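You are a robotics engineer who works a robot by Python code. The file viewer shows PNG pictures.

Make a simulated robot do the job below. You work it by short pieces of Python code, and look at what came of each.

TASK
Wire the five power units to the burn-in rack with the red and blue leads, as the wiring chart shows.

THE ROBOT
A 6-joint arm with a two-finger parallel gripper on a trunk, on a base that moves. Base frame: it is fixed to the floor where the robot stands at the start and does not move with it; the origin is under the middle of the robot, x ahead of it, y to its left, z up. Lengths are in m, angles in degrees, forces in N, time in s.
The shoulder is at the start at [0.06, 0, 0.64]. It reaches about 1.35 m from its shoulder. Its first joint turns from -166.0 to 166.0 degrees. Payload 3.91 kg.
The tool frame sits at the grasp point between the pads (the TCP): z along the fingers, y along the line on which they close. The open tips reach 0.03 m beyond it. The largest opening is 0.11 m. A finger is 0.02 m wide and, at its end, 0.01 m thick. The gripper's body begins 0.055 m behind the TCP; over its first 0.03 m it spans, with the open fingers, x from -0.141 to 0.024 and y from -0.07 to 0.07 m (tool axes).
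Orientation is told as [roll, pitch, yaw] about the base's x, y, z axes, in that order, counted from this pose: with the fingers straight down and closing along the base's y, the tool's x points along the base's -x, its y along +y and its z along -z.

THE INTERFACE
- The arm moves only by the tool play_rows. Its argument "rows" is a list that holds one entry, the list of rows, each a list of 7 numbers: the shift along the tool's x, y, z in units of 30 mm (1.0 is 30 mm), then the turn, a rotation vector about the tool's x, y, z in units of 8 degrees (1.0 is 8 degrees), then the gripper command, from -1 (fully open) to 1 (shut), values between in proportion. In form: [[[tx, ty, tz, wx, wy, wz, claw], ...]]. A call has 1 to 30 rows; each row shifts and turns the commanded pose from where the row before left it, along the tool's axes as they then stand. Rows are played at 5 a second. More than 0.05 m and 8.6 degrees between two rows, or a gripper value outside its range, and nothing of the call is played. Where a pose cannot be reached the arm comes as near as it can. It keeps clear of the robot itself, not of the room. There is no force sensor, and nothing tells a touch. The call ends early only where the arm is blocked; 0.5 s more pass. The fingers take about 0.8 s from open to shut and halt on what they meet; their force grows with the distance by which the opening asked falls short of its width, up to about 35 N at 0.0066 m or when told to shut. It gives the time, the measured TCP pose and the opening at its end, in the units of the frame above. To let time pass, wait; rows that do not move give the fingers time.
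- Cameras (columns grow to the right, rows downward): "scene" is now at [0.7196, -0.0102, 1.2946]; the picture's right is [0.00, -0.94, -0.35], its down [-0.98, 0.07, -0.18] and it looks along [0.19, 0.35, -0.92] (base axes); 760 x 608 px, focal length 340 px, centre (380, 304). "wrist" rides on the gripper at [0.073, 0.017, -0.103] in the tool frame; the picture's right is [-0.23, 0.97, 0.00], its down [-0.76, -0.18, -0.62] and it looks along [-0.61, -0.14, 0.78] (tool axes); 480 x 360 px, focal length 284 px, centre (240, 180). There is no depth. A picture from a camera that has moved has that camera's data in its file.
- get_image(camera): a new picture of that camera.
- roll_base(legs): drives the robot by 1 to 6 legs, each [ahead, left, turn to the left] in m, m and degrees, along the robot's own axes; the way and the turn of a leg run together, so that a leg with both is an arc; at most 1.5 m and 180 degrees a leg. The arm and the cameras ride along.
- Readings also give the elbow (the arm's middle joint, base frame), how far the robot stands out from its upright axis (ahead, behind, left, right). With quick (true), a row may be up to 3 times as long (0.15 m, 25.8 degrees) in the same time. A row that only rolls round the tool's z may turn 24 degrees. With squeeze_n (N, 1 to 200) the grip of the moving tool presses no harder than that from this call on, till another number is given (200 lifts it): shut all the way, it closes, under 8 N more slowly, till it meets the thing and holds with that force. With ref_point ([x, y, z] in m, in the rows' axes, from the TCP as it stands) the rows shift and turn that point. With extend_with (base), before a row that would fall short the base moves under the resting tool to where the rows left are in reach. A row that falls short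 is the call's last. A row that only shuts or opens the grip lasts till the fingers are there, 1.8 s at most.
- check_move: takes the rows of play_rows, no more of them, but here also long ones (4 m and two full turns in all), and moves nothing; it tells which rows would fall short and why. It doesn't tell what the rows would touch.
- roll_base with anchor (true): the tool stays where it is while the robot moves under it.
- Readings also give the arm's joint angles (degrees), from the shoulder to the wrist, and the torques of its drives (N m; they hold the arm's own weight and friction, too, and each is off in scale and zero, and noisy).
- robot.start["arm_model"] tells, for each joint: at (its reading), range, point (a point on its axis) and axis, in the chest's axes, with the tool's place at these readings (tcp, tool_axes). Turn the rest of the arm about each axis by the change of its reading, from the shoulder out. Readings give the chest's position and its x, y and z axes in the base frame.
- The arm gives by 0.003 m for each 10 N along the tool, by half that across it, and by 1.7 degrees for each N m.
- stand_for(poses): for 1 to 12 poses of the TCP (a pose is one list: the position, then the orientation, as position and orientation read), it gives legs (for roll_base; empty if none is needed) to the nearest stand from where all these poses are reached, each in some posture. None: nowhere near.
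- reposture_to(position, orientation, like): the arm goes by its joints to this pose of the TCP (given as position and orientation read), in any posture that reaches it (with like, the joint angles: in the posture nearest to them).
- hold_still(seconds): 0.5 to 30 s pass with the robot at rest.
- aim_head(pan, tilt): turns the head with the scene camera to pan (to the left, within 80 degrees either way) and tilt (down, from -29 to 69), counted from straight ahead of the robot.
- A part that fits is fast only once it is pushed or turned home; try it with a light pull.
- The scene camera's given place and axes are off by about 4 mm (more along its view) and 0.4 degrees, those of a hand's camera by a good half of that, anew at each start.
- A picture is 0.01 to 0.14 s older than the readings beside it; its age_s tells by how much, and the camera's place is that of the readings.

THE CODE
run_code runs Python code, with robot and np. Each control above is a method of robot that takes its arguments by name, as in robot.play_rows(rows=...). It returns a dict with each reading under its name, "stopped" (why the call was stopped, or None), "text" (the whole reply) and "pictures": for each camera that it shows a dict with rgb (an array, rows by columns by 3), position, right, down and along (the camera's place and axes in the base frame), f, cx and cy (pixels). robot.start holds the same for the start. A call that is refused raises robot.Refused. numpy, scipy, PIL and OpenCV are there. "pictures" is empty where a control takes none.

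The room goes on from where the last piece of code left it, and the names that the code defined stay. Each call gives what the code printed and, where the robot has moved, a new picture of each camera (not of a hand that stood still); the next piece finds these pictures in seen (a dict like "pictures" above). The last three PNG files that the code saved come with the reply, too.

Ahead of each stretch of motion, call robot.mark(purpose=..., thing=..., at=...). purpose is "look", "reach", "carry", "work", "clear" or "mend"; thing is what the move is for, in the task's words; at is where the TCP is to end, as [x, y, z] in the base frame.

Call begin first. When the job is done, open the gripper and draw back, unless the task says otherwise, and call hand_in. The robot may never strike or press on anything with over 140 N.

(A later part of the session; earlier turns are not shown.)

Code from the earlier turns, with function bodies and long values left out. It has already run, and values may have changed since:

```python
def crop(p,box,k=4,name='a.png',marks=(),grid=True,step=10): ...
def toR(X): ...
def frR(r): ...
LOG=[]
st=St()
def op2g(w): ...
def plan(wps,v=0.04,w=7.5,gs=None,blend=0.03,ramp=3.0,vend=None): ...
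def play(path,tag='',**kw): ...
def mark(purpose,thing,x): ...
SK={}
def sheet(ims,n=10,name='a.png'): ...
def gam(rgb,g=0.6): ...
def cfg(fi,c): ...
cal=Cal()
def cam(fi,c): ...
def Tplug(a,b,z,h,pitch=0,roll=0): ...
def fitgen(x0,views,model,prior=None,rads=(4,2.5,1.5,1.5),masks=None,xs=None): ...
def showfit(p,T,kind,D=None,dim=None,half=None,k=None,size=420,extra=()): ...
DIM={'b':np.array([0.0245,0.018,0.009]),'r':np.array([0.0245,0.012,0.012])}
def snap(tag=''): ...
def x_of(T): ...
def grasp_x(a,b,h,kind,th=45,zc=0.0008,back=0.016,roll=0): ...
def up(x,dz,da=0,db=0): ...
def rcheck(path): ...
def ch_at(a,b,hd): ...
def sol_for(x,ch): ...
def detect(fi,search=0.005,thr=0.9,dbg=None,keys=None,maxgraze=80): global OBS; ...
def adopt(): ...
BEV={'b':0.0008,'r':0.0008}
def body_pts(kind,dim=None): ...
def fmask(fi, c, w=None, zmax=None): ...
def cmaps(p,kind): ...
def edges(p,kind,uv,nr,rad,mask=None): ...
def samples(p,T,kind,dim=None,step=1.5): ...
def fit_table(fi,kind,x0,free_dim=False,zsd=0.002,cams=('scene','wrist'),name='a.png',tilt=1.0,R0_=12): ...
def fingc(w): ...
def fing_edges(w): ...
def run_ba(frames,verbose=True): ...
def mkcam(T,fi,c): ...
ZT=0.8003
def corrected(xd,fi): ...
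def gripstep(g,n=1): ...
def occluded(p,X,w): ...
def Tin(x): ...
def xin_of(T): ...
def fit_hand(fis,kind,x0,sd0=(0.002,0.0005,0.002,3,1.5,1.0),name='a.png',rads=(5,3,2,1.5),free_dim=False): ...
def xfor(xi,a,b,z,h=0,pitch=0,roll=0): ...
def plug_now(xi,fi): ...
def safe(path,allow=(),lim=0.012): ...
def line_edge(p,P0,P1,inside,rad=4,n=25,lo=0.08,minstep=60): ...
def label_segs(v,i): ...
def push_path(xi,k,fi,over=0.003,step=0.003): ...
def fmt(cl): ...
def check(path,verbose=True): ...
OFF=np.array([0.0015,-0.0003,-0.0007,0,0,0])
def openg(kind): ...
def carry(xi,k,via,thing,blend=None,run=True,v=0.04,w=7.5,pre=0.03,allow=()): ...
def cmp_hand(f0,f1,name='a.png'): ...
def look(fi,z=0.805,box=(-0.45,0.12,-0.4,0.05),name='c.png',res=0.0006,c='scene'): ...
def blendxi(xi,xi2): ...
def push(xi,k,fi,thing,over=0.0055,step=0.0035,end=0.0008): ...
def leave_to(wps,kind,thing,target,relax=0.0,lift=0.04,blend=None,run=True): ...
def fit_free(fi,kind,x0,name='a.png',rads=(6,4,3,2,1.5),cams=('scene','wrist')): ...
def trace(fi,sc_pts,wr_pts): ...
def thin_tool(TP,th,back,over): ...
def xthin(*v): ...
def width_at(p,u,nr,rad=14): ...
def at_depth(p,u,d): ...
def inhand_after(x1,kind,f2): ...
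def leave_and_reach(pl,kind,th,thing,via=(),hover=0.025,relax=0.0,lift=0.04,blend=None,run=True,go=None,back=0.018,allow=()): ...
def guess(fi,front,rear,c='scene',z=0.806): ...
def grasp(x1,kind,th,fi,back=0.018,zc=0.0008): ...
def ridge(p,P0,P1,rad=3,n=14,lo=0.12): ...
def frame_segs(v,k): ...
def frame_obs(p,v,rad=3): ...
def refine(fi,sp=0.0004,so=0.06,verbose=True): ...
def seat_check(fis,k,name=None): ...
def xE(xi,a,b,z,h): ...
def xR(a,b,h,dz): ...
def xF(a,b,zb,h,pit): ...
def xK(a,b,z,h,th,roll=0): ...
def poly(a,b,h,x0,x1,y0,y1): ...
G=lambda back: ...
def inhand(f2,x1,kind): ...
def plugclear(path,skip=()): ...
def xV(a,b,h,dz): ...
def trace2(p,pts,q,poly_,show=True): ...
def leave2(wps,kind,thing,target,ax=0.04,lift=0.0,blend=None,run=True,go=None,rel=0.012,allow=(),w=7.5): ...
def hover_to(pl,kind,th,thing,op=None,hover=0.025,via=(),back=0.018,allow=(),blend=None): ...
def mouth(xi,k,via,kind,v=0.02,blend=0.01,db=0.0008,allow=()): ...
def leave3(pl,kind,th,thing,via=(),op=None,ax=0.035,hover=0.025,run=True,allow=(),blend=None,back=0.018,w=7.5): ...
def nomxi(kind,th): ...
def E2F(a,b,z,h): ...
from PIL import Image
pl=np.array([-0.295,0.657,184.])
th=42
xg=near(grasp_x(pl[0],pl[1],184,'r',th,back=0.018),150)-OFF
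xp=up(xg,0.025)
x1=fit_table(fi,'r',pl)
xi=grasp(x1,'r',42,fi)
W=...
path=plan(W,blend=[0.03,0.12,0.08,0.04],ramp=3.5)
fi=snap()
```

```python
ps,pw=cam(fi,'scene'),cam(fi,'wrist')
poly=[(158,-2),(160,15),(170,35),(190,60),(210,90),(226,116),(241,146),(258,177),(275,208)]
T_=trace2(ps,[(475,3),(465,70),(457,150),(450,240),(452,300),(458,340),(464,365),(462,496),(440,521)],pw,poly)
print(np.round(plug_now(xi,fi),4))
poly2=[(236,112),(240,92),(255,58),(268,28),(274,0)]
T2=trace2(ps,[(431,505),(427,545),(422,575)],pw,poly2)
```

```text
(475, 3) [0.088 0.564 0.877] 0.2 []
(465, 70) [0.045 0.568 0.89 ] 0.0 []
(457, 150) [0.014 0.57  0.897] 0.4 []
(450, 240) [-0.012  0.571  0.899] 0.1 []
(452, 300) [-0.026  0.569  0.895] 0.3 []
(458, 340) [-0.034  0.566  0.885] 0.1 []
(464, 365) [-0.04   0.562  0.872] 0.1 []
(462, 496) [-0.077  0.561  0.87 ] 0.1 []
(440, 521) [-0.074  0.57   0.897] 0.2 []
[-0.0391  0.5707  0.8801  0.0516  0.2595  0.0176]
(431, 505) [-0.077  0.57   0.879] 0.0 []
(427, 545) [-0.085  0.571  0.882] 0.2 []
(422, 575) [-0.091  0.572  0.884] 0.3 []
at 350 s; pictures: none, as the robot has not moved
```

```python
from scipy.ndimage import map_coordinates
def redness(rgb):
    r=rgb.astype(float);return (r[...,0]-0.5*(r[...,1]+r[...,2]))/(r.sum(2)+10)
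def widthat(p,u,d,L=18):
    R_=redness(p['rgb']);d=np.array(d,float);d/=np.linalg.norm(d);n=np.array([-d[1],d[0]]);t=np.arange(-L,L,0.25)
    v=np.mean([map_coordinates(R_,[(u[1]+k*d[1]+t*n[1]),(u[0]+k*d[0]+t*n[0])],order=1) for k in(-1,0,1)],0)
    i0=len(t)//2;i0=i0-12+np.argmax(v[i0-12:i0+12]);th_=0.5*(v[i0]+np.percentile(v,10))
    i=i0
    while i>0 and v[i]>th_: i-=1
    j=i0
    while j<len(t)-1 and v[j]>th_: j+=1
    return t[j]-t[i]-0.25,np.array(u)+n*0.5*(t[i]+t[j])
def bywidth(f_,c,pts,D=0.0040):
    p=cam(f_,c);rgb=LOG[f_]['pics'][c]['rgb'];pts=np.array(pts,float)
    for i,u in enumerate(pts):
        d=pts[min(i+1,len(pts)-1)]-pts[max(i-1,0)]
        w,uc=widthat({'rgb':rgb},u,d)
        ray=p['along']+p['right']*(uc[0]-p['cx'])/p['f']+p['down']*(uc[1]-p['cy'])/p['f']
        print(c,np.round(uc),w,np.round(toR(p['position']+ray*p['f']*D/w),3))
print(type(ps),ps.keys() if hasattr(ps,'keys') else '')
print(toR(ps['position']),toR(pw['position']))
bywidth(fi,'scene',[(97,340),(85,375),(60,412),(25,445)])
bywidth(fi,'scene',[(475,8),(465,70),(457,150),(450,240),(452,300),(458,340)])
bywidth(fi,'scene',[(457,503),(447,514)])
bywidth(fi,'wrist',[(158,4),(160,15),(170,35),(190,60),(210,90),(220,106)])
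bywidth(fi,'wrist',[(240,92),(255,58),(268,28),(273,6)])
sheet([np.array(crop(gam(ps['rgb'],0.75),(380,300,520,608),3,None,step=20)),np.array(crop(gam(pw['rgb'],0.75),(130,0,310,220),4,None,step=20))],2,'a.png')
```

```text
<class 'dict'> dict_keys(['position', 'right', 'down', 'along', 'f', 'cx', 'cy', 'rgb', 'T', 'c', 'fi'])
[-0.045   0.5798  0.9765] [-0.1965  0.5821  0.9321]
scene [ 94. 339.] 10.5 [-0.041  0.698  0.855]
scene [ 79. 372.] 10.25 [-0.054  0.706  0.849]
scene [ 55. 408.] 10.0 [-0.069  0.717  0.844]
scene [ 21. 441.] 9.25 [-0.087  0.742  0.831]
scene [474.   8.] 21.5 [0.023 0.572 0.925]
scene [466.  70.] 20.75 [0.014 0.572 0.921]
scene [456. 150.] 20.5 [-0.001  0.573  0.917]
scene [449. 240.] 17.0 [-0.013  0.571  0.9  ]
scene [452. 300.] 15.25 [-0.025  0.569  0.888]
scene [458. 340.] 13.75 [-0.034  0.565  0.876]
scene [455. 501.] 10.25 [-0.091  0.556  0.829]
scene [444. 512.] 10.75 [-0.093  0.561  0.835]
wrist [157.   4.] 8.25 [-0.081  0.541  0.819]
wrist [160.  15.] 7.75 [-0.072  0.538  0.817]
wrist [169.  36.] 7.5 [-0.066  0.54   0.825]
wrist [189.  61.] 7.75 [-0.066  0.549  0.842]
wrist [209.  90.] 10.0 [-0.093  0.562  0.875]
wrist [219. 107.] 9.25 [-0.083  0.564  0.878]
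wrist [239.  92.] 8.5 [-0.072  0.573  0.868]
wrist [254.  58.] 12.75 [-0.115  0.582  0.88 ]
wrist [266.  27.] 14.0 [-0.123  0.587  0.877]
wrist [272.   6.] 15.0 [-0.128  0.589  0.875]
at 350 s; pictures: a.png
```

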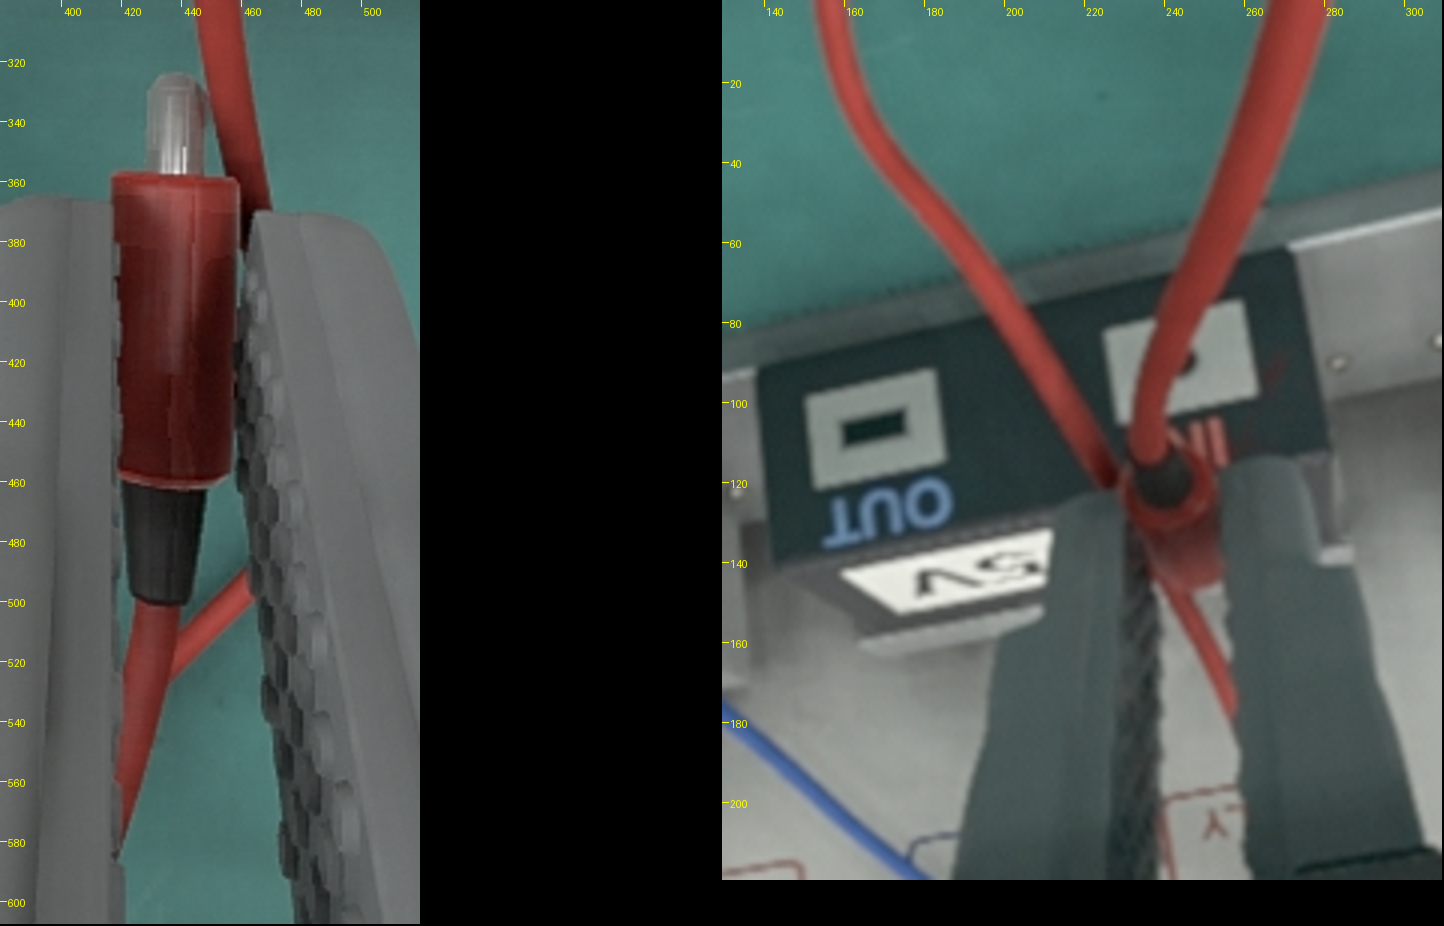

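```python
fi,xi2=mouth(xi,'2IN',[(-0.038,0.596,0.868,0),(-0.024,0.596,0.831,0)],'r',blend=0.012)
```

```text
rows 8 jm 37.5 dq 1.7 j5min 31 q [-50   8 109 -40  31  60] {'fing-units': 0.0174}
{'S2-head': 0.0247}
#139 t=351.6 stop=None err mm(a,b,z) [ 0.23 -0.65 -0.45] deg [ 0.01 -0.3   0.17] open 0.0104 tq [0.02, -33.96, -0.04, -20.18, -0.5, -0.47, 0.06]
snap 139 vs cmd [0.75 0.44 0.12] [ 0.04 -0.28  0.04]
refine ['w2OUT', 'w1OUT'] labels 6 frames 0 shift [0.31 0.21 0.41] sd [0.1  0.1  0.12] px 0.28 0.21 vs cmd [1.06 0.65 0.53]
in hand mm [-6.51  0.16 37.5 ] tilt,yaw,roll [38.7  0.2 -0. ] sd [0.07 0.04 0.1 ] [0.5  0.16 0.01] e 0.23 [120, 40] 
plug vs socket [-14.05   1.94   1.75] [1.2 3.3 0. ] j1dir 1.0
at 352 s; pictures: scene, wrist, a.png
```

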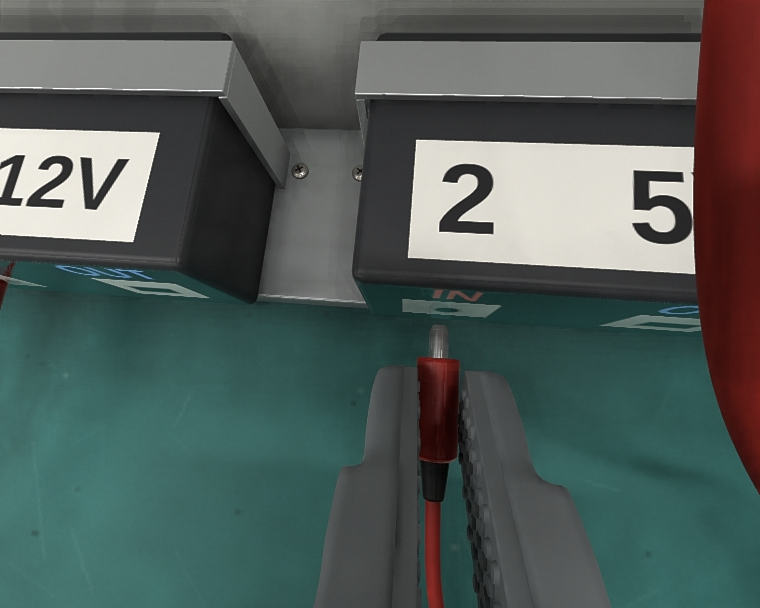

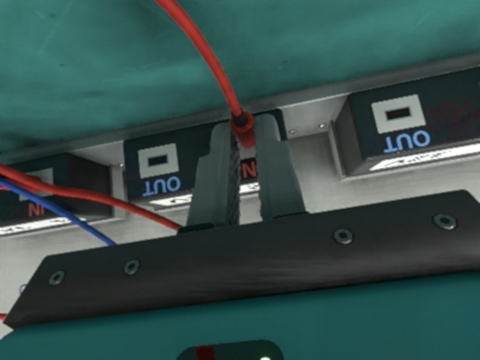

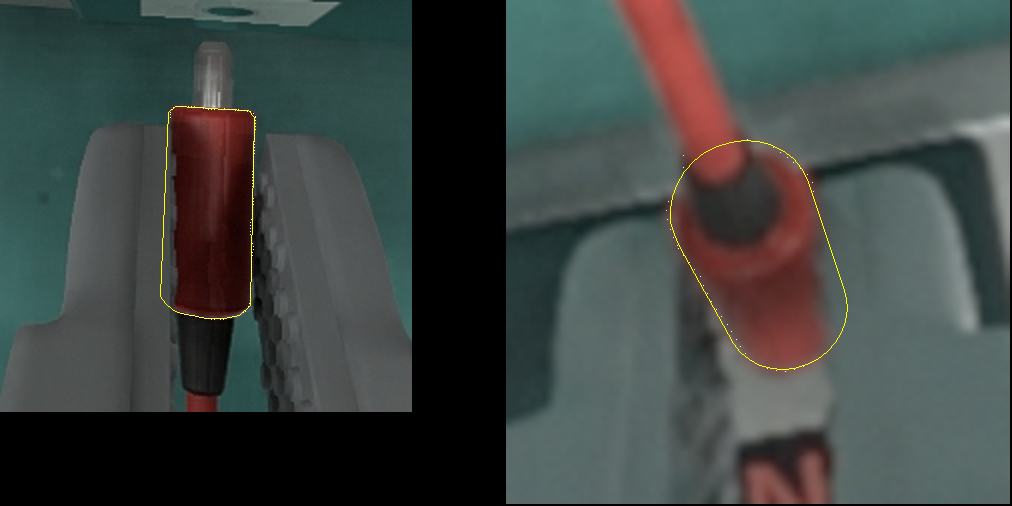

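```python
xi3=fit_hand(fi,'r',xi2,sd0=(0.002,0.0005,0.002,4,1.5,0.2))
xi4=fit_hand(138,'r',xi2,sd0=(0.002,0.0005,0.002,4,1.5,0.2),name='b.png')
xb=blendxi(xi3,xi3);xb[1]=xi3[1]-0.0001;xb[3]=39.2
sk=SK['2IN'];print(np.round(xb,4),plugclear(np.array([xfor(xb,sk[0]+d,sk[1],sk[2]) for d in(-0.0135,0,0.003,0.0055)])))
```

```text
in hand mm [-6.52  0.17 37.48] tilt,yaw,roll [38.6  0.2 -0. ] sd [0.07 0.04 0.09] [0.5  0.16 0.01] e 0.23 [120, 40] 
in hand mm [-6.47  0.27 37.39] tilt,yaw,roll [37.2  0.8 -0. ] sd [0.09 0.07 0.12] [0.69 0.24 0.01] e 0.26 [101, 23] 
[-0.0065  0.0001  0.0375 39.2     0.1099  0.    ] {'S2-head': 0.0059, '9V-head': 0.0192}
at 352 s; pictures: a.png, b.png
```

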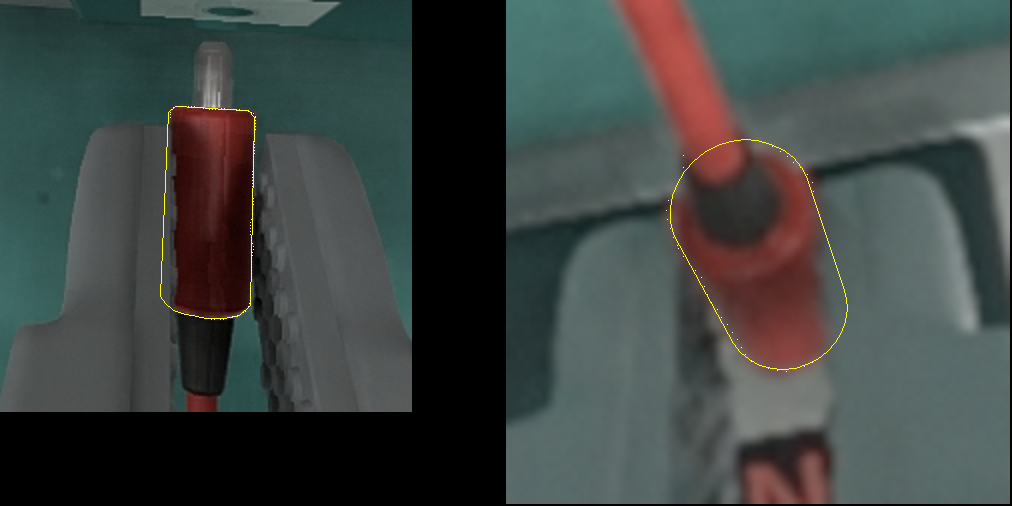

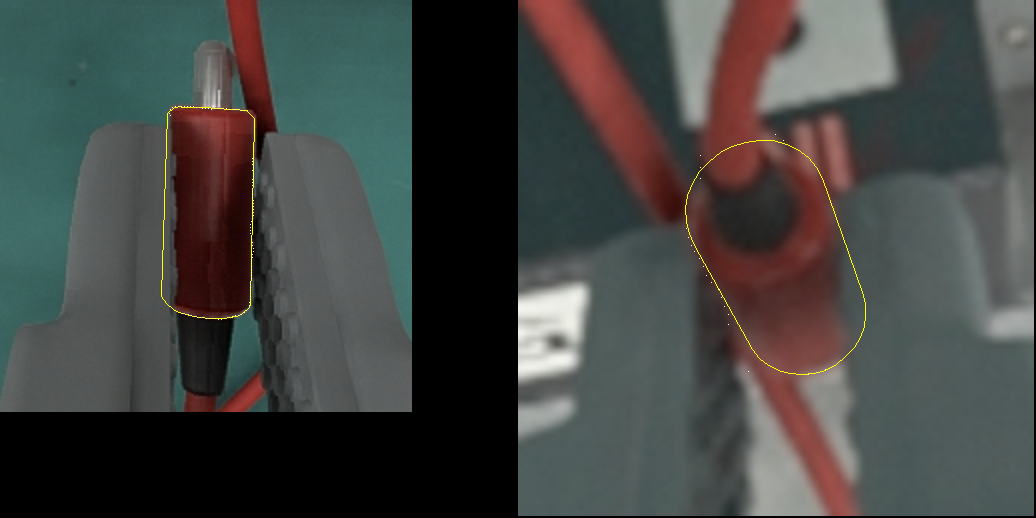

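```python
xb[3]=39.6
f=push(xb,'2IN',fi,"unit 2's red plug into its IN socket",end=0.0003);cmp_hand(fi,f)
```

```text
rows 10 jm 38.8 dq 4.5 j5min 33 q [-49  10 107 -36  33  56] {'fing-table': 0.0243, 'fing-units': -0.0021}
#140 t=354.1 stop=None err mm(a,b,z) [0.63 0.05 0.16] deg [-0.11 -0.07  0.07] open 0.0104 tq [1.03, -35.93, -0.15, -19.82, -0.58, -0.29, 0.0]
snap 140 vs cmd [0.89 0.3  0.48] [-0.1  -0.13  0.06]
refine ['w2OUT', 'w1OUT'] labels 4 frames 0 shift [0.58 0.16 0.15] sd [0.08 0.11 0.11] px 0.23 0.17 vs cmd [1.47 0.46 0.63]
seat [ 0.4  -0.21  0.02] [ 0.  -0.2 -0.1]
at 354 s; pictures: scene, wrist, a.png
```

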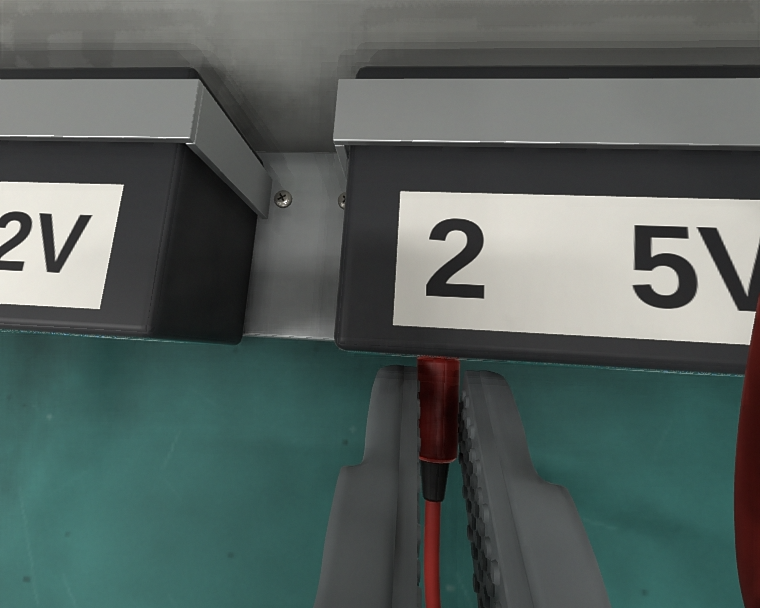

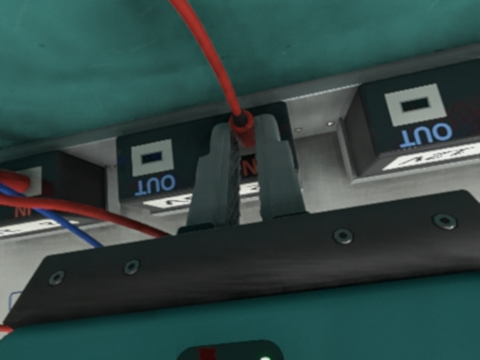

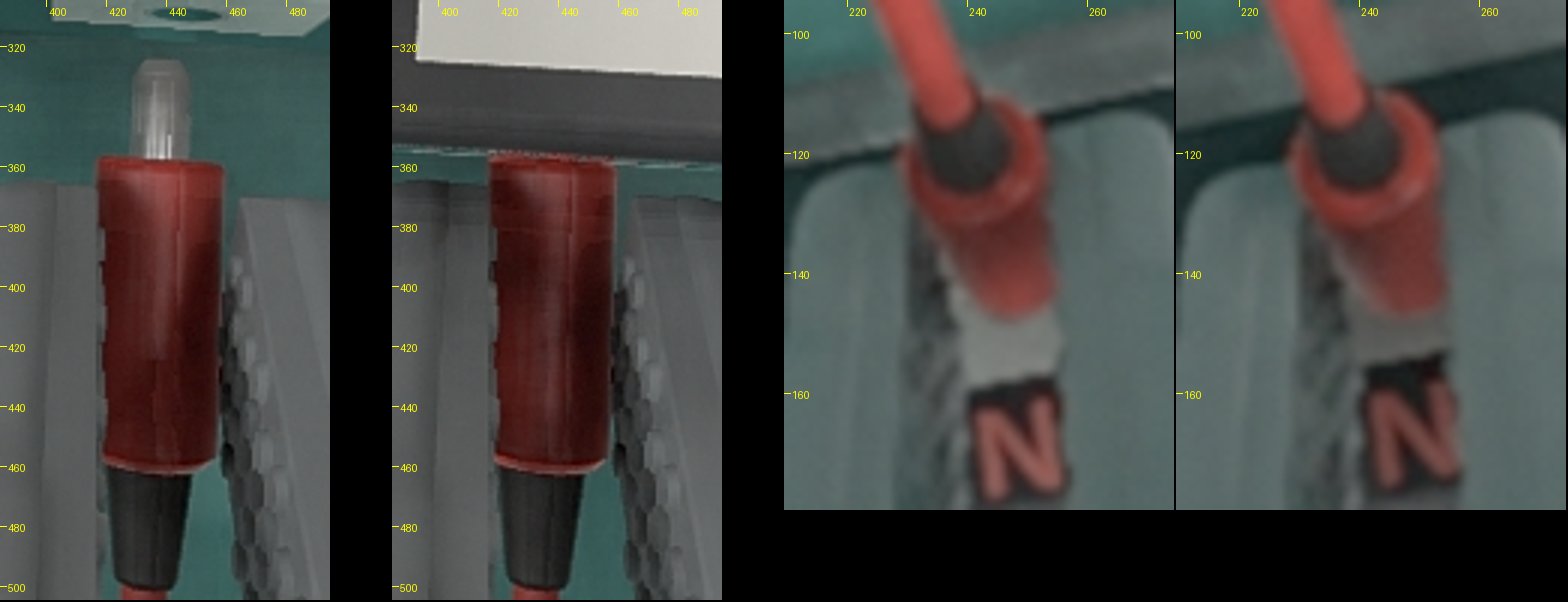

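```python
tg=grasp_x(-0.248,0.552,-27,'b',43)
fi=leave2([np.r_[-0.135,0.585,0.95,-3,41,0],np.r_[-0.185,0.575,0.975,-14,43,0]],'b',"a blue lead's plug for unit 2 OUT",tg,ax=0.04,go=op2g(0.04),blend=[0.02,0.05])
Image.fromarray(gam(LOG[fi]['pics']['scene']['rgb'],0.75)).resize((1520,1216),Image.LANCZOS).save('a.png')
Image.fromarray(gam(LOG[fi]['pics']['wrist']['rgb'],0.75)).resize((1440,1080),Image.LANCZOS).save('b.png')
```

```text
rows 8 jm 37.2 dq 6.5 j5min 34 q [-61  -3 110 -44  55  76] {'fing-units': 0.0074}
{'S2-head': 0.0165, '9V-head': 0.0253}
#141 t=354.7 stop=None err mm(a,b,z) [1.11 0.52 0.56] deg [-0.11 -0.17  0.07] open 0.0224 tq [-0.85, -35.02, 0.0, -20.26, -0.61, -0.52, 0.13]
#142 t=356.9 stop=None err mm(a,b,z) [ 2.23 -1.36 -0.4 ] deg [-0.21 -0.26  0.23] open 0.0392 tq [-0.12, -21.89, -0.36, -21.19, -0.84, -0.24, 0.05]
snap 142 vs cmd [ 1.46 -1.72 -0.05] [-0.19 -0.29  0.16]
at 357 s; pictures: scene, wrist, a.png, b.png
```

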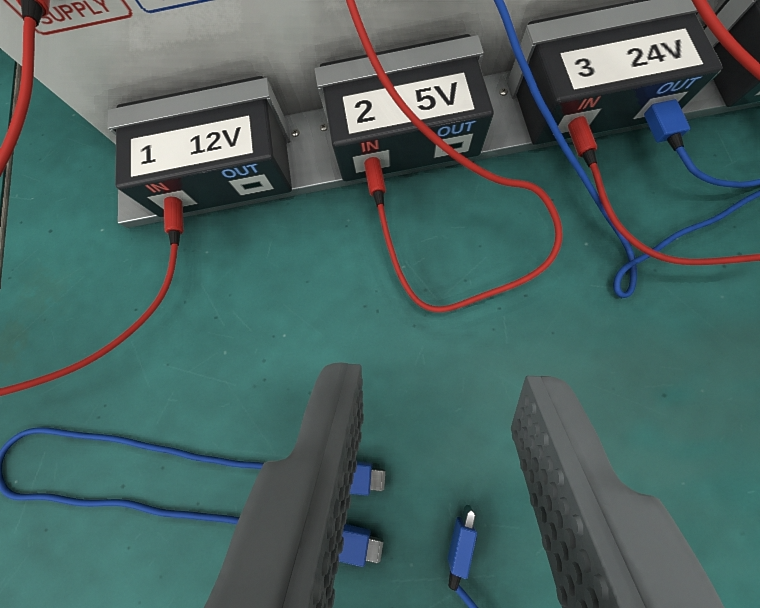

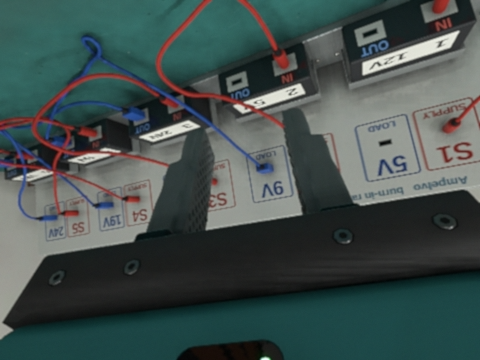

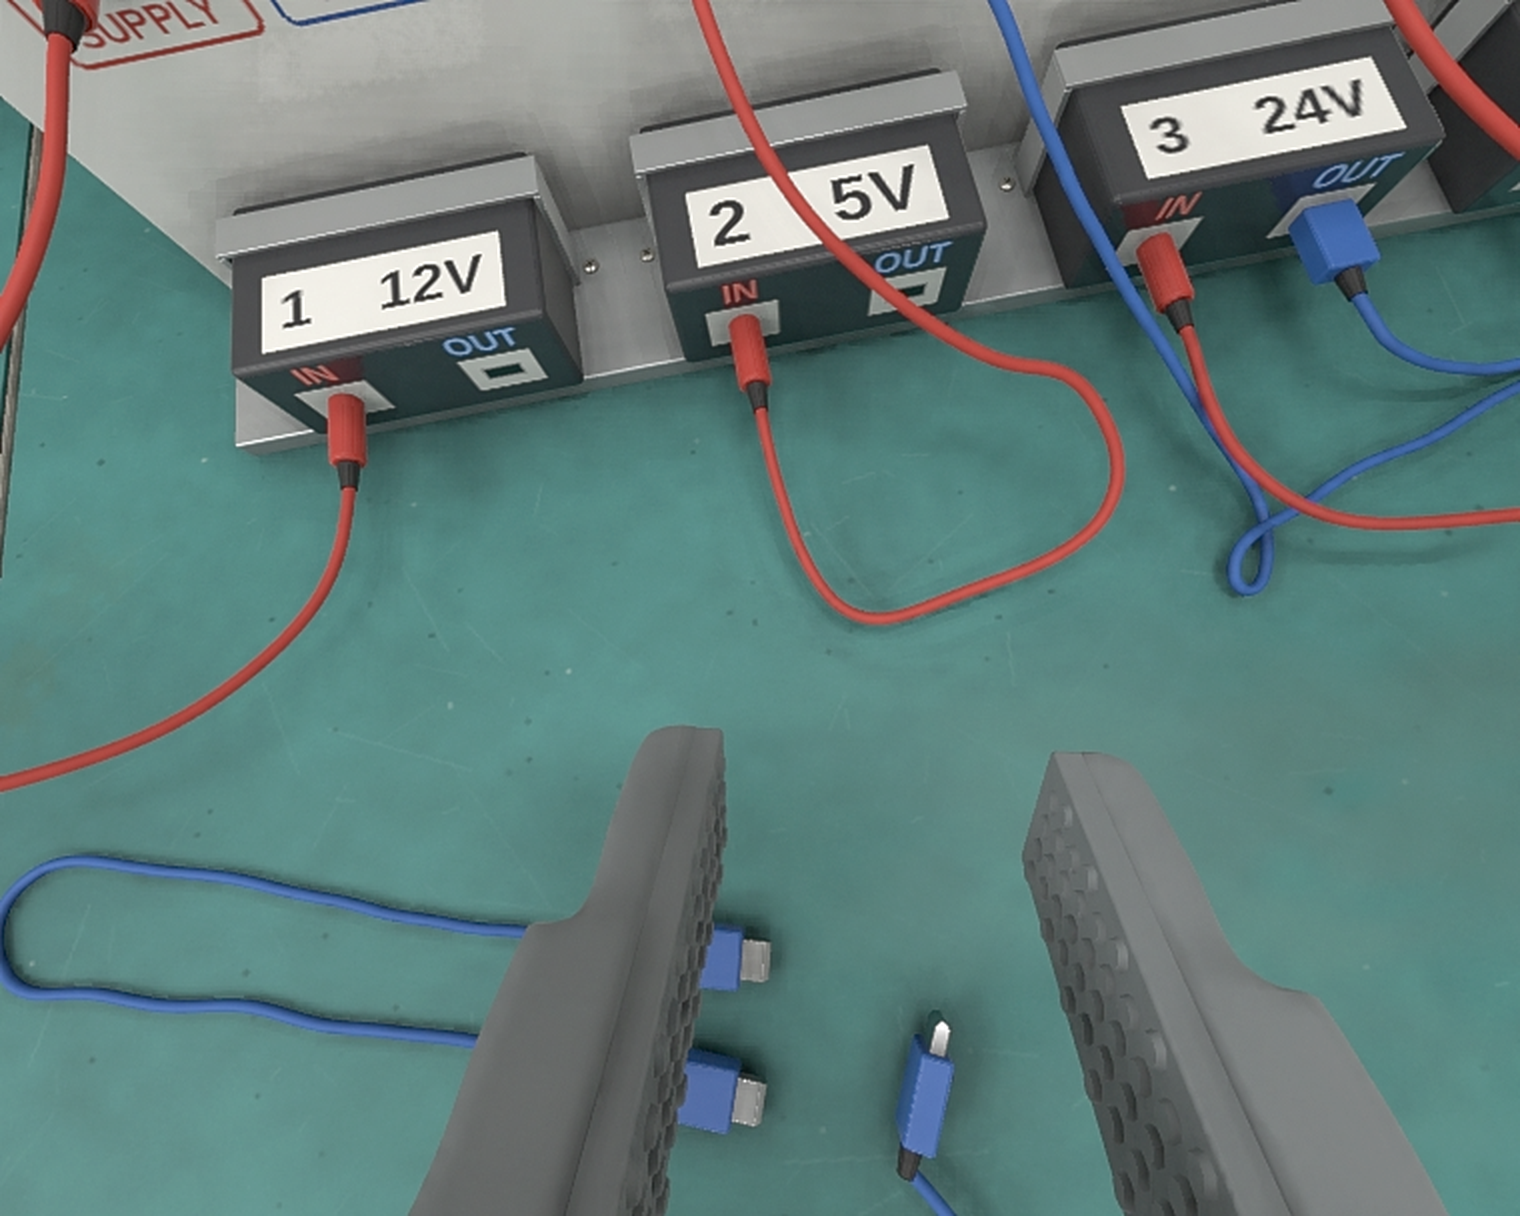

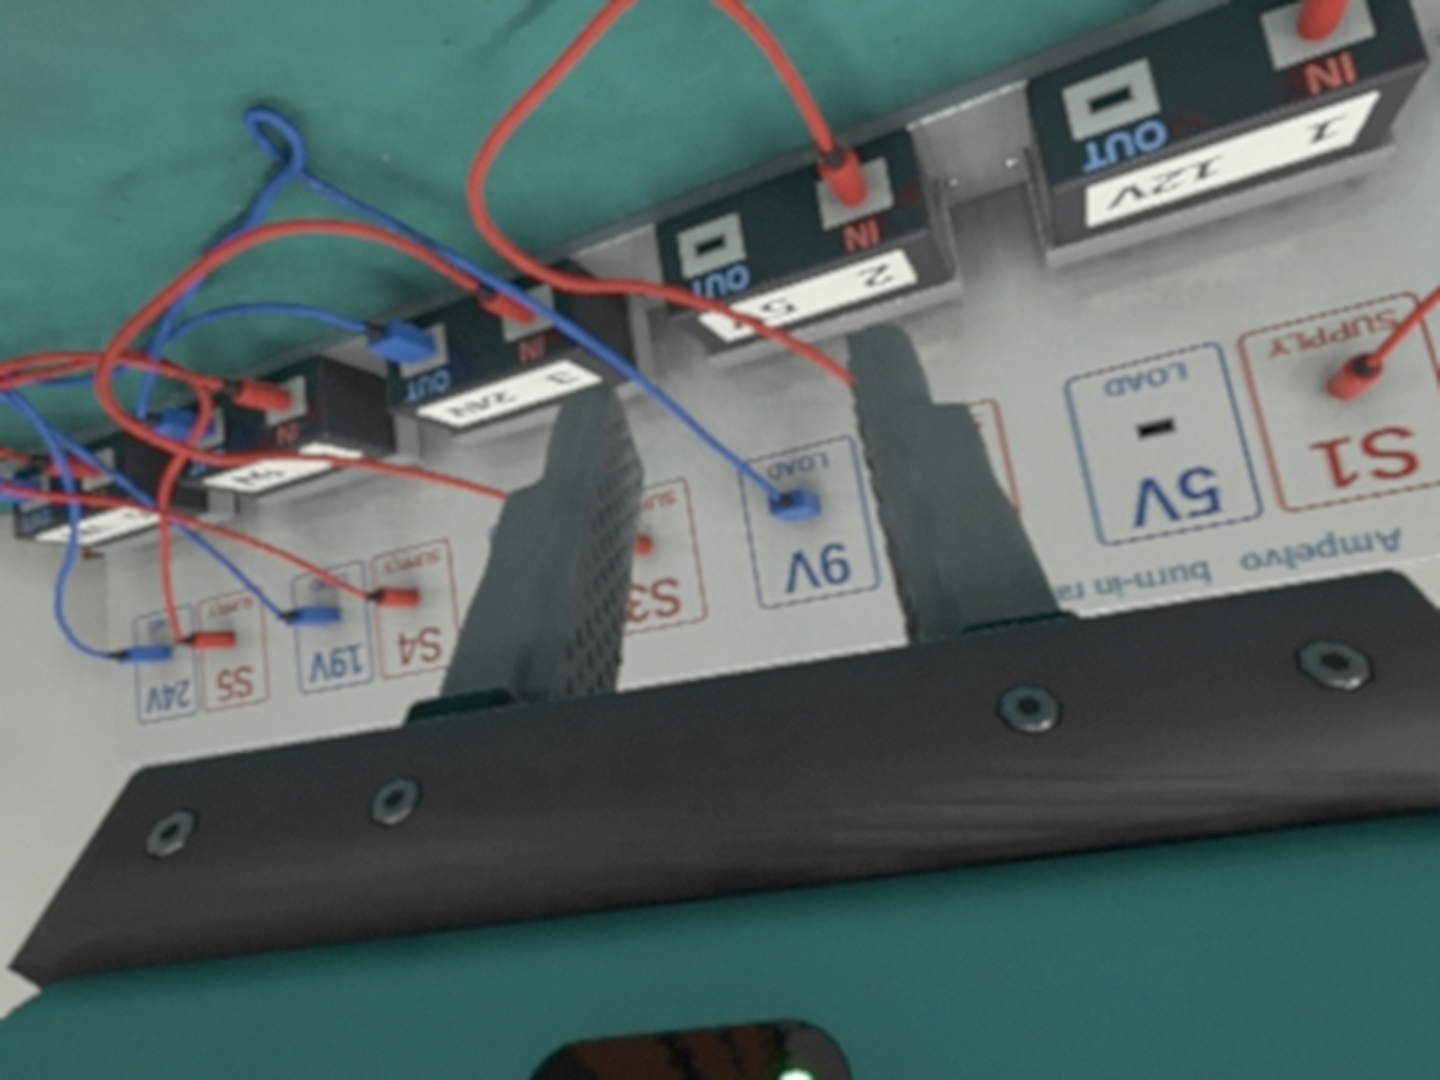

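```python
ps,pw=cam(fi,'scene'),cam(fi,'wrist')
poly=np.array([(828,155),(800,100),(760,35),(722,0)])/3
trace2(ps,[(382,215),(388,245),(398,272),(412,297)],pw,poly)
poly=np.array([(630,0),(570,60),(510,120),(480,165),(477,205),(500,245),(545,275),(600,286),(660,292),(720,312),(790,345),(850,380)])/3
trace2(ps,[(470,304),(500,291),(530,278),(552,260),(559,235),(553,207),(535,187),(500,179),(470,164),(440,143),(410,113),(385,79),(365,40),(352,3)],pw,poly)
print('Rd')
poly=np.array([(490,295),(440,255),(380,232),(320,226),(250,240),(190,280),(130,335),(103,380),(115,415),(170,445),(260,457),(350,462),(430,478),(505,497)])/3
trace2(ps,[(597,190),(620,230),(650,253),(700,262),(755,258),(755,65),(725,38),(700,3)],pw,poly)
print('Bm')
poly=np.array([(780,495),(700,430),(620,365),(540,305),(460,262),(380,218),(300,172)])/3
trace2(ps,[(500,3),(520,60),(550,125),(580,172),(610,222)],pw,poly)
kind='b';d0=np.r_[DIM['b'],BEV['b']]
g=guess(fi,(468,528),(459,576),z=0.818);print(g)
vs=[(ps,'scene'),(cam(135,'scene'),'scene'),(cam(136,'scene'),'scene')];ms=[fmask(fi,'scene'),fmask(135,'scene'),fmask(136,'scene')]
x0=np.r_[-0.248,0.552,ZT+0.009,-27,0,90]
x,sd,D,e=fitgen(x0,vs,lambda x,key:(Tplug(*x),kind,d0),lambda y:(y-x0)/np.array([.005,.005,.001,8,2,5]),(10,7,5,3,2),ms,xs=np.r_[[1e-3]*3,[1]*3])
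print(np.round(x,4),np.round(sd,4),e);xe=x.copy()
sheet([showfit(p,Tplug(*x),kind,d,d0,size=380) for (p,_),d in zip(vs,D)],3,'a.png')
```

```text
(382, 215) [-0.045  0.57   0.834] 0.1 []
(388, 245) [-0.066  0.569  0.831] 0.2 []
(398, 272) [-0.084  0.566  0.821] 0.1 []
(412, 297) [-0.103  0.561  0.821] 2.5 []
(470, 304) [-0.117  0.524  0.828] 0.3 [array([-0.133,  0.544,  0.912])]
(500, 291) [-0.112  0.504  0.832] 0.1 [array([-0.128,  0.529,  0.904])]
(530, 278) [-0.122  0.51   0.892] 0.2 [array([-0.109,  0.486,  0.838])]
(552, 260) [-0.103  0.475  0.848] 0.0 [array([-0.109,  0.486,  0.87 ])]
(559, 235) [-0.083  0.46   0.835] 2.2 []
(553, 207) [-0.07   0.465  0.85 ] 0.0 [array([-0.047,  0.437,  0.799])]
(535, 187) [-0.058  0.476  0.856] 0.3 [array([0.002, 0.416, 0.743])]
(500, 179) [-0.054  0.499  0.867] 0.4 [array([0.054, 0.419, 0.679])]
(470, 164) [-0.046  0.516  0.874] 0.3 [array([0.15 , 0.412, 0.574])]
(440, 143) [-0.037  0.533  0.886] 0.6 []
(410, 113) [-0.023  0.547  0.896] 0.4 []
(385, 79) [-0.007  0.557  0.904] 0.0 []
(365, 40) [0.029 0.556 0.894] 20.0 []
(352, 3) [0.063 0.554 0.886] 38.0 []
Rd
(597, 190) [-0.053  0.419  0.825] 0.0 []
(620, 230) [-0.086  0.416  0.829] 0.1 []
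(650, 253) [-0.106  0.408  0.835] 0.6 []
(700, 262) [-0.139  0.481  0.944] 0.2 [array([-0.12 ,  0.387,  0.842])]
(755, 258) [-0.139  0.453  0.932] 0.7 [array([-0.125,  0.367,  0.852])]
(755, 65) [-0.04   0.38   0.902] 0.2 []
(725, 38) [-0.028  0.397  0.909] 0.7 [array([ 0.698, -0.607,  0.138])]
(700, 3) [-0.009  0.404  0.913] 0.5 [array([ 2.966, -3.032, -1.778])]
Bm
(500, 3) [0.027 0.489 0.904] 0.4 []
(520, 60) [0.004 0.479 0.888] 0.1 []
(550, 125) [-0.019  0.456  0.859] 0.1 []
(580, 172) [-0.042  0.433  0.836] 0.4 []
(610, 222) [-0.075  0.413  0.819] 0.2 []
(np.float64(-0.24756453277920293), np.float64(0.5543998324929541), np.float64(-24.72600834035951))
[ -0.2483   0.554    0.8086 -26.2975   0.2555  89.4837] [0.     0.     0.0001 0.115  0.1812 0.1151] 0.2327961751106229
at 357 s; pictures: a.png
```

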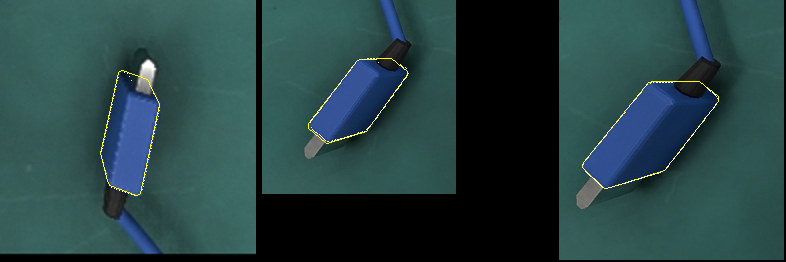

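```python
h=xe[3];f_=np.array([np.cos(np.radians(h)),np.sin(np.radians(h))]);l_=np.array([-f_[1],f_[0]])
def nud(y,z,back=0.014): 
    p_=xe[:2]-back*f_+y*l_;return xK(p_[0],p_[1],ZT+z,h,43)-OFF
n0=nud(-0.0112,0.0105)
pl=np.r_[xe[:2]-0.014*l_,h]
xg=grasp_x(*pl,'b',43,back=0.018)-OFF;xp=up(xg,0.025)
x0,g0=st.x.copy(),st.g
p1=plan([up(n0,0.035),n0],blend=0.03,ramp=3)
p2=np.array([np.r_[k,g0] for k in[n0,nud(-0.015,0.011),nud(-0.0195,0.014),nud(-0.0245,0.0165),nud(-0.029,0.0175),nud(-0.030,0.021)]])
p3=np.array([np.r_[nud(-0.024,0.026,0.016),g0],np.r_[nud(-0.017,0.026,0.0175),0.5*(g0+openg('b'))],np.r_[xp,openg('b')]])
safe(np.vstack([p1,p2,p3]));print(openg('b'),g0)
mark('reach',"the blue plug standing on its edge",n0);play(p1,'pre')
mark('work',"tip the blue plug flat",xp);play(np.vstack([p2,p3]),'tip');fi=snap()
look(fi,z=0.805,box=(-0.63,-0.47,-0.34,-0.19),res=0.00025,name='c.png')
```

```text
rows 17 jm 20.6 dq 6.3 j5min 56 q [-69  -5 124 -50  60 103] {'fing-table': 0.0107}
0.4 0.2727272727272727
#143 t=359.1 stop=None err mm(a,b,z) [ 1.41 -0.4  -1.47] deg [ 0.04 -0.24 -0.  ] open 0.0392 tq [-0.16, -20.16, -0.34, -18.91, -0.89, 0.15, 0.13]
#144 t=361.2 stop=None err mm(a,b,z) [0.99 1.39 1.13] deg [ 0.02 -0.12  0.03] open 0.0331 tq [-0.3, -19.27, -0.31, -19.57, -0.93, 0.24, 0.11]
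snap 144 vs cmd [1.86 0.43 0.69] [ 0.06 -0.19  0.06]
at 361 s; pictures: scene, wrist, c.png
```

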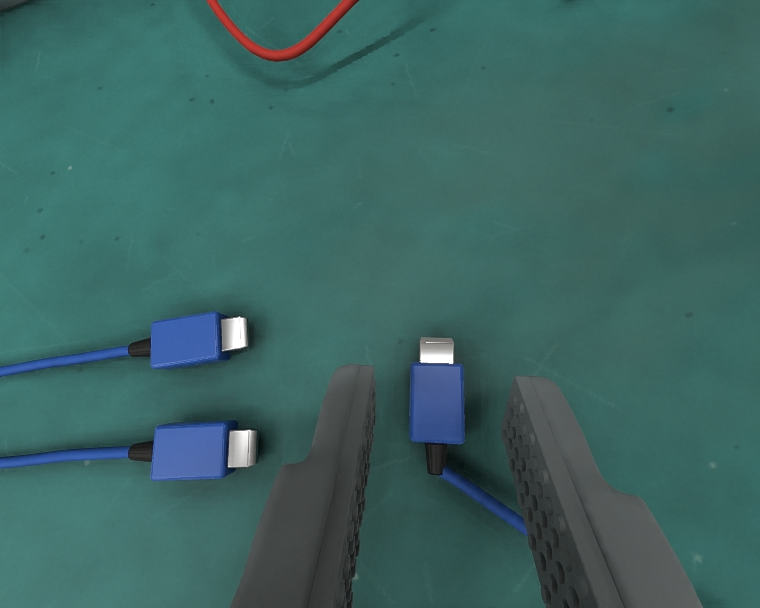

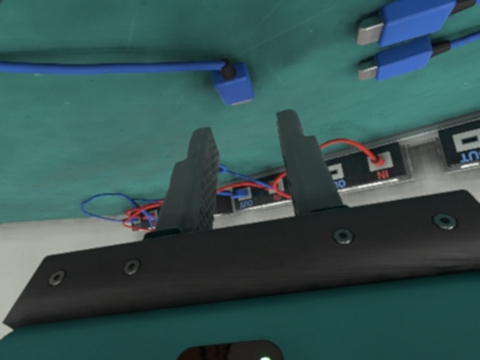

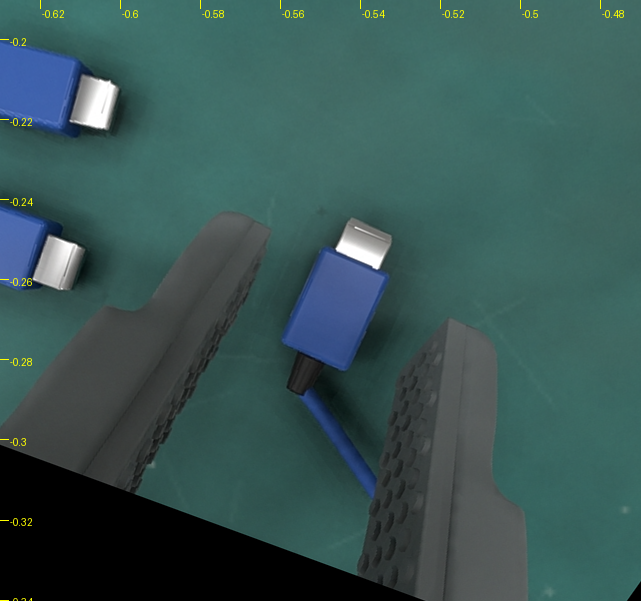

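```python
x1=fit_table(fi,'b',pl)
xi=grasp(x1,'b',43,fi)
sk=SK['2OUT'];print(plugclear(np.array([xfor(xi,sk[0]+d,sk[1],sk[2]) for d in(-0.0135,0,0.003)])))
```

```text
plug a,b,z [-0.2551  0.5412  0.8053] h,pitch,roll [-24.6  -0.4   0.2] dim  sd [0.04 0.03 0.08] [0.12 0.36 0.47] e 0.14 [160, 69]
rows 6 jm 20.2 dq 1.1 j5min 57 q [-69  -4 127 -51  57 104] {'fing-table': -0.0005}
#145 t=362.8 stop=None err mm(a,b,z) [ 1.66 -1.46  0.31] deg [ 0.02 -0.28  0.26] open 0.0166 tq [-0.63, -18.71, 0.02, -17.66, -0.82, 0.24, 0.11]
snap 145 vs cmd [ 1.55 -1.64  0.1 ] [ 0.03 -0.29  0.19]
in hand mm [-6.56  0.45 37.99] tilt,yaw,roll [43.1  0.7 -0.1] sd [0.04 0.04 0.05] [0.05 0.13 0.21] e 0.23 [149, 42] 
expected [-6.4  0.  38.2]
{'S2-head': 0.0195, '9V-head': 0.0144}
at 363 s; pictures: scene, wrist, a.png, b.png
```

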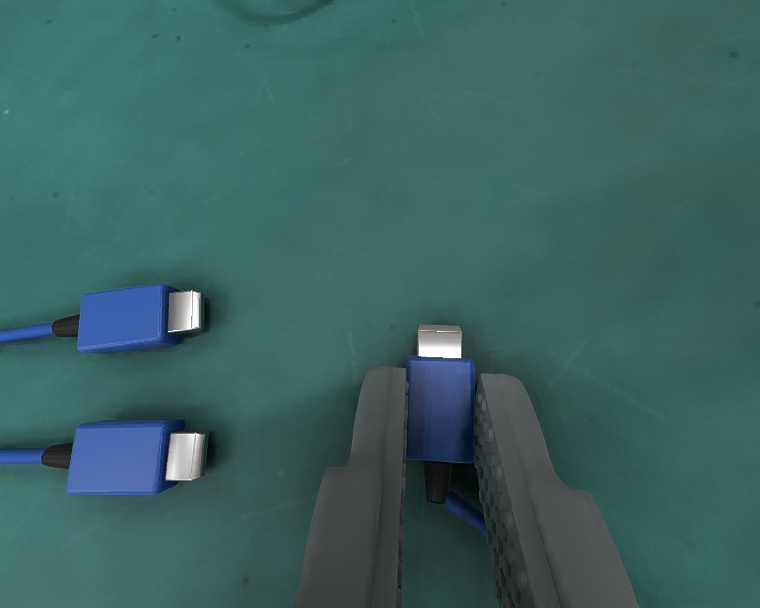

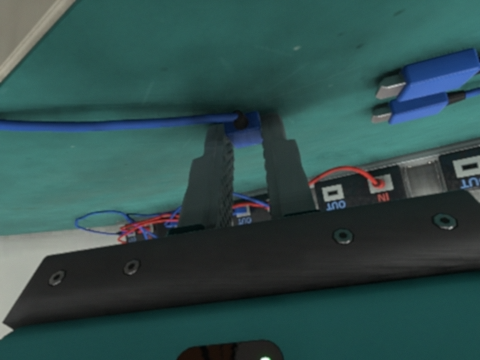

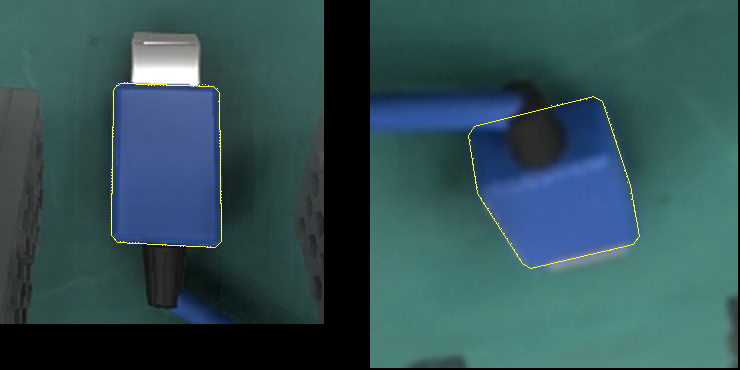

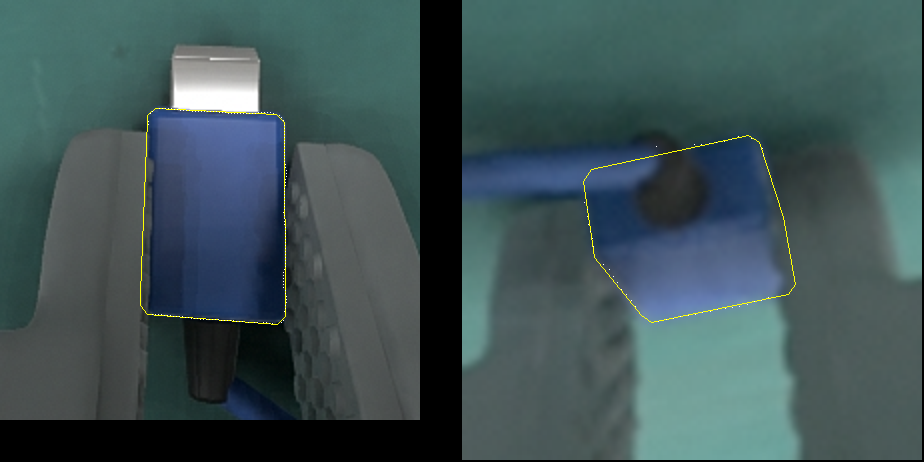

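```python
mark('carry',"blue lead to unit 2's OUT socket",xfor(xi,*SK['2OUT']))
fi,xi2=mouth(xi,'2OUT',[(-0.248,0.539,0.85,-22),(-0.125,0.514,0.885,-2),(-0.068,0.510,0.838,0),(-0.04,0.510,0.831,0)],'b',v=0.028,blend=[0.025,0.04,0.02,0.012],db=0.0,allow=('fing-table',))
```

```text
rows 14 jm 20.5 dq 7.4 j5min 28 q [-45   6 113 -42  28  60] {'fing-table': 0.004, 'fing-units': 0.0178}
{'9V-head': 0.0272}
#146 t=366.0 stop=None err mm(a,b,z) [ 1.05 -2.27  0.2 ] deg [ 0.14 -0.21 -0.12] open 0.0165 tq [-0.26, -31.54, -0.25, -20.48, -0.59, -0.67, 0.1]
snap 146 vs cmd [ 1.07 -1.88  0.09] [ 0.15 -0.29 -0.08]
refine ['s2OUT'] labels 4 frames 0 shift [ 0.21  0.43 -0.03] sd [0.07 0.09 0.13] px 0.23 0.15 vs cmd [ 1.28 -1.45  0.06]
in hand mm [-6.53  0.45 38.04] tilt,yaw,roll [43.1  0.7 -0. ] sd [0.05 0.04 0.06] [0.06 0.13 0.19] e 0.24 [138, 46] 
plug vs socket [-13.59  -1.14   0.84] [-0.2  0.3  0.2] j1dir 1.0
at 366 s; pictures: scene, wrist, a.png
```

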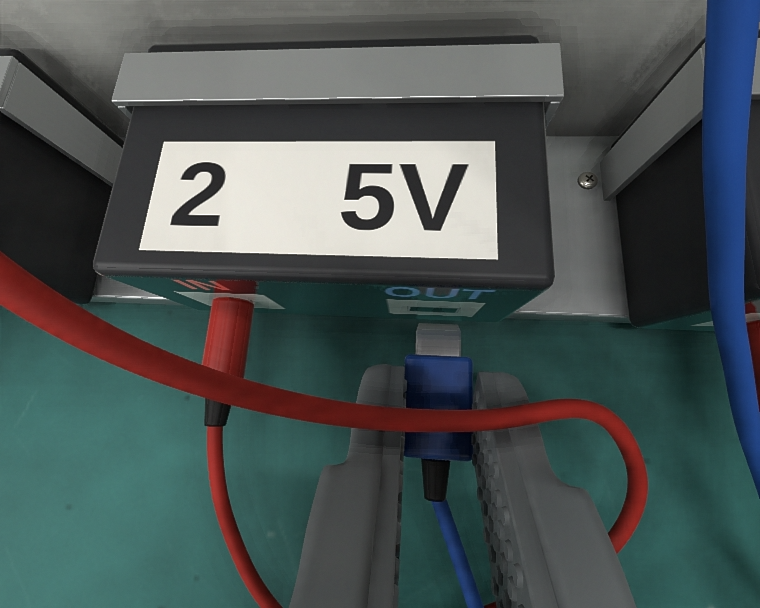

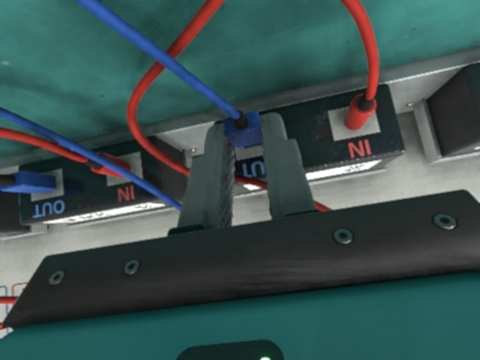

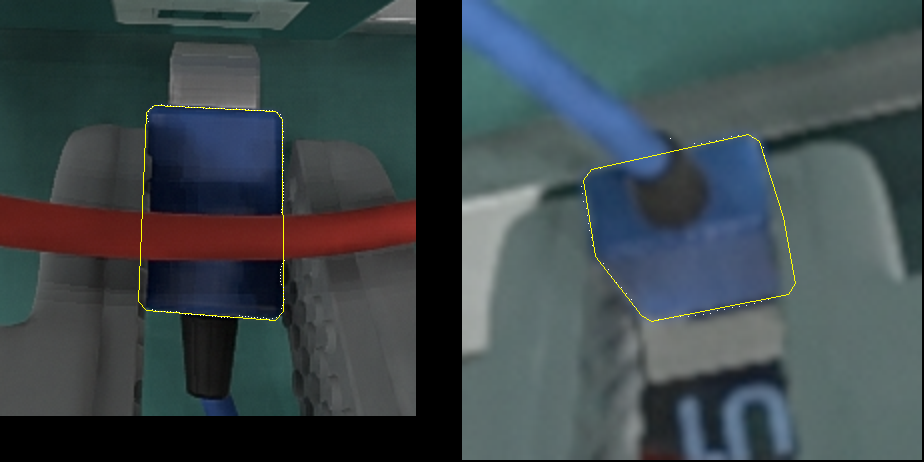

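```python
import cv2
def ovl(fi,k,xi,box=(380,285,500,375),s=10):
    p=cam(fi,'scene');im=gam(p['rgb'],0.6)[box[1]:box[3],box[0]:box[2]]
    im=cv2.resize(im,None,fx=s,fy=s,interpolation=cv2.INTER_CUBIC)
    def pj(P):
        d=P-p['position'];return ((p['cx']+p['f']*(d@p['right'])/(d@p['along'])-box[0]+0.5)*s,(p['cy']+p['f']*(d@p['down'])/(d@p['along'])-box[1]+0.5)*s)
    def poly(Ps,c): cv2.polylines(im,[np.array([pj(P) for P in Ps]).round().astype(np.int32)],True,c,1)
    poly([frR(SK[k]+[0,y,z]) for y,z in[(-.007,-.0025),(.007,-.0025),(.007,.0025),(-.007,.0025)]],(255,255,0))
    n=plug_now(xi,fi)
    poly([frR(n[:3]+[x,y,0.002]) for x,y in[(0,-.0062),(0.009,-.0062),(0.009,.0062),(0,.0062)]],(255,0,255))
    return im
sheet([ovl(fi,'2OUT',xi2)],1,'a.png')
print(cam(fi,'scene')['cx'],cam(fi,'scene')['cy'],cfg(fi,'scene'))
```

```text
380.0 304.0 s1
at 366 s; pictures: a.png
```

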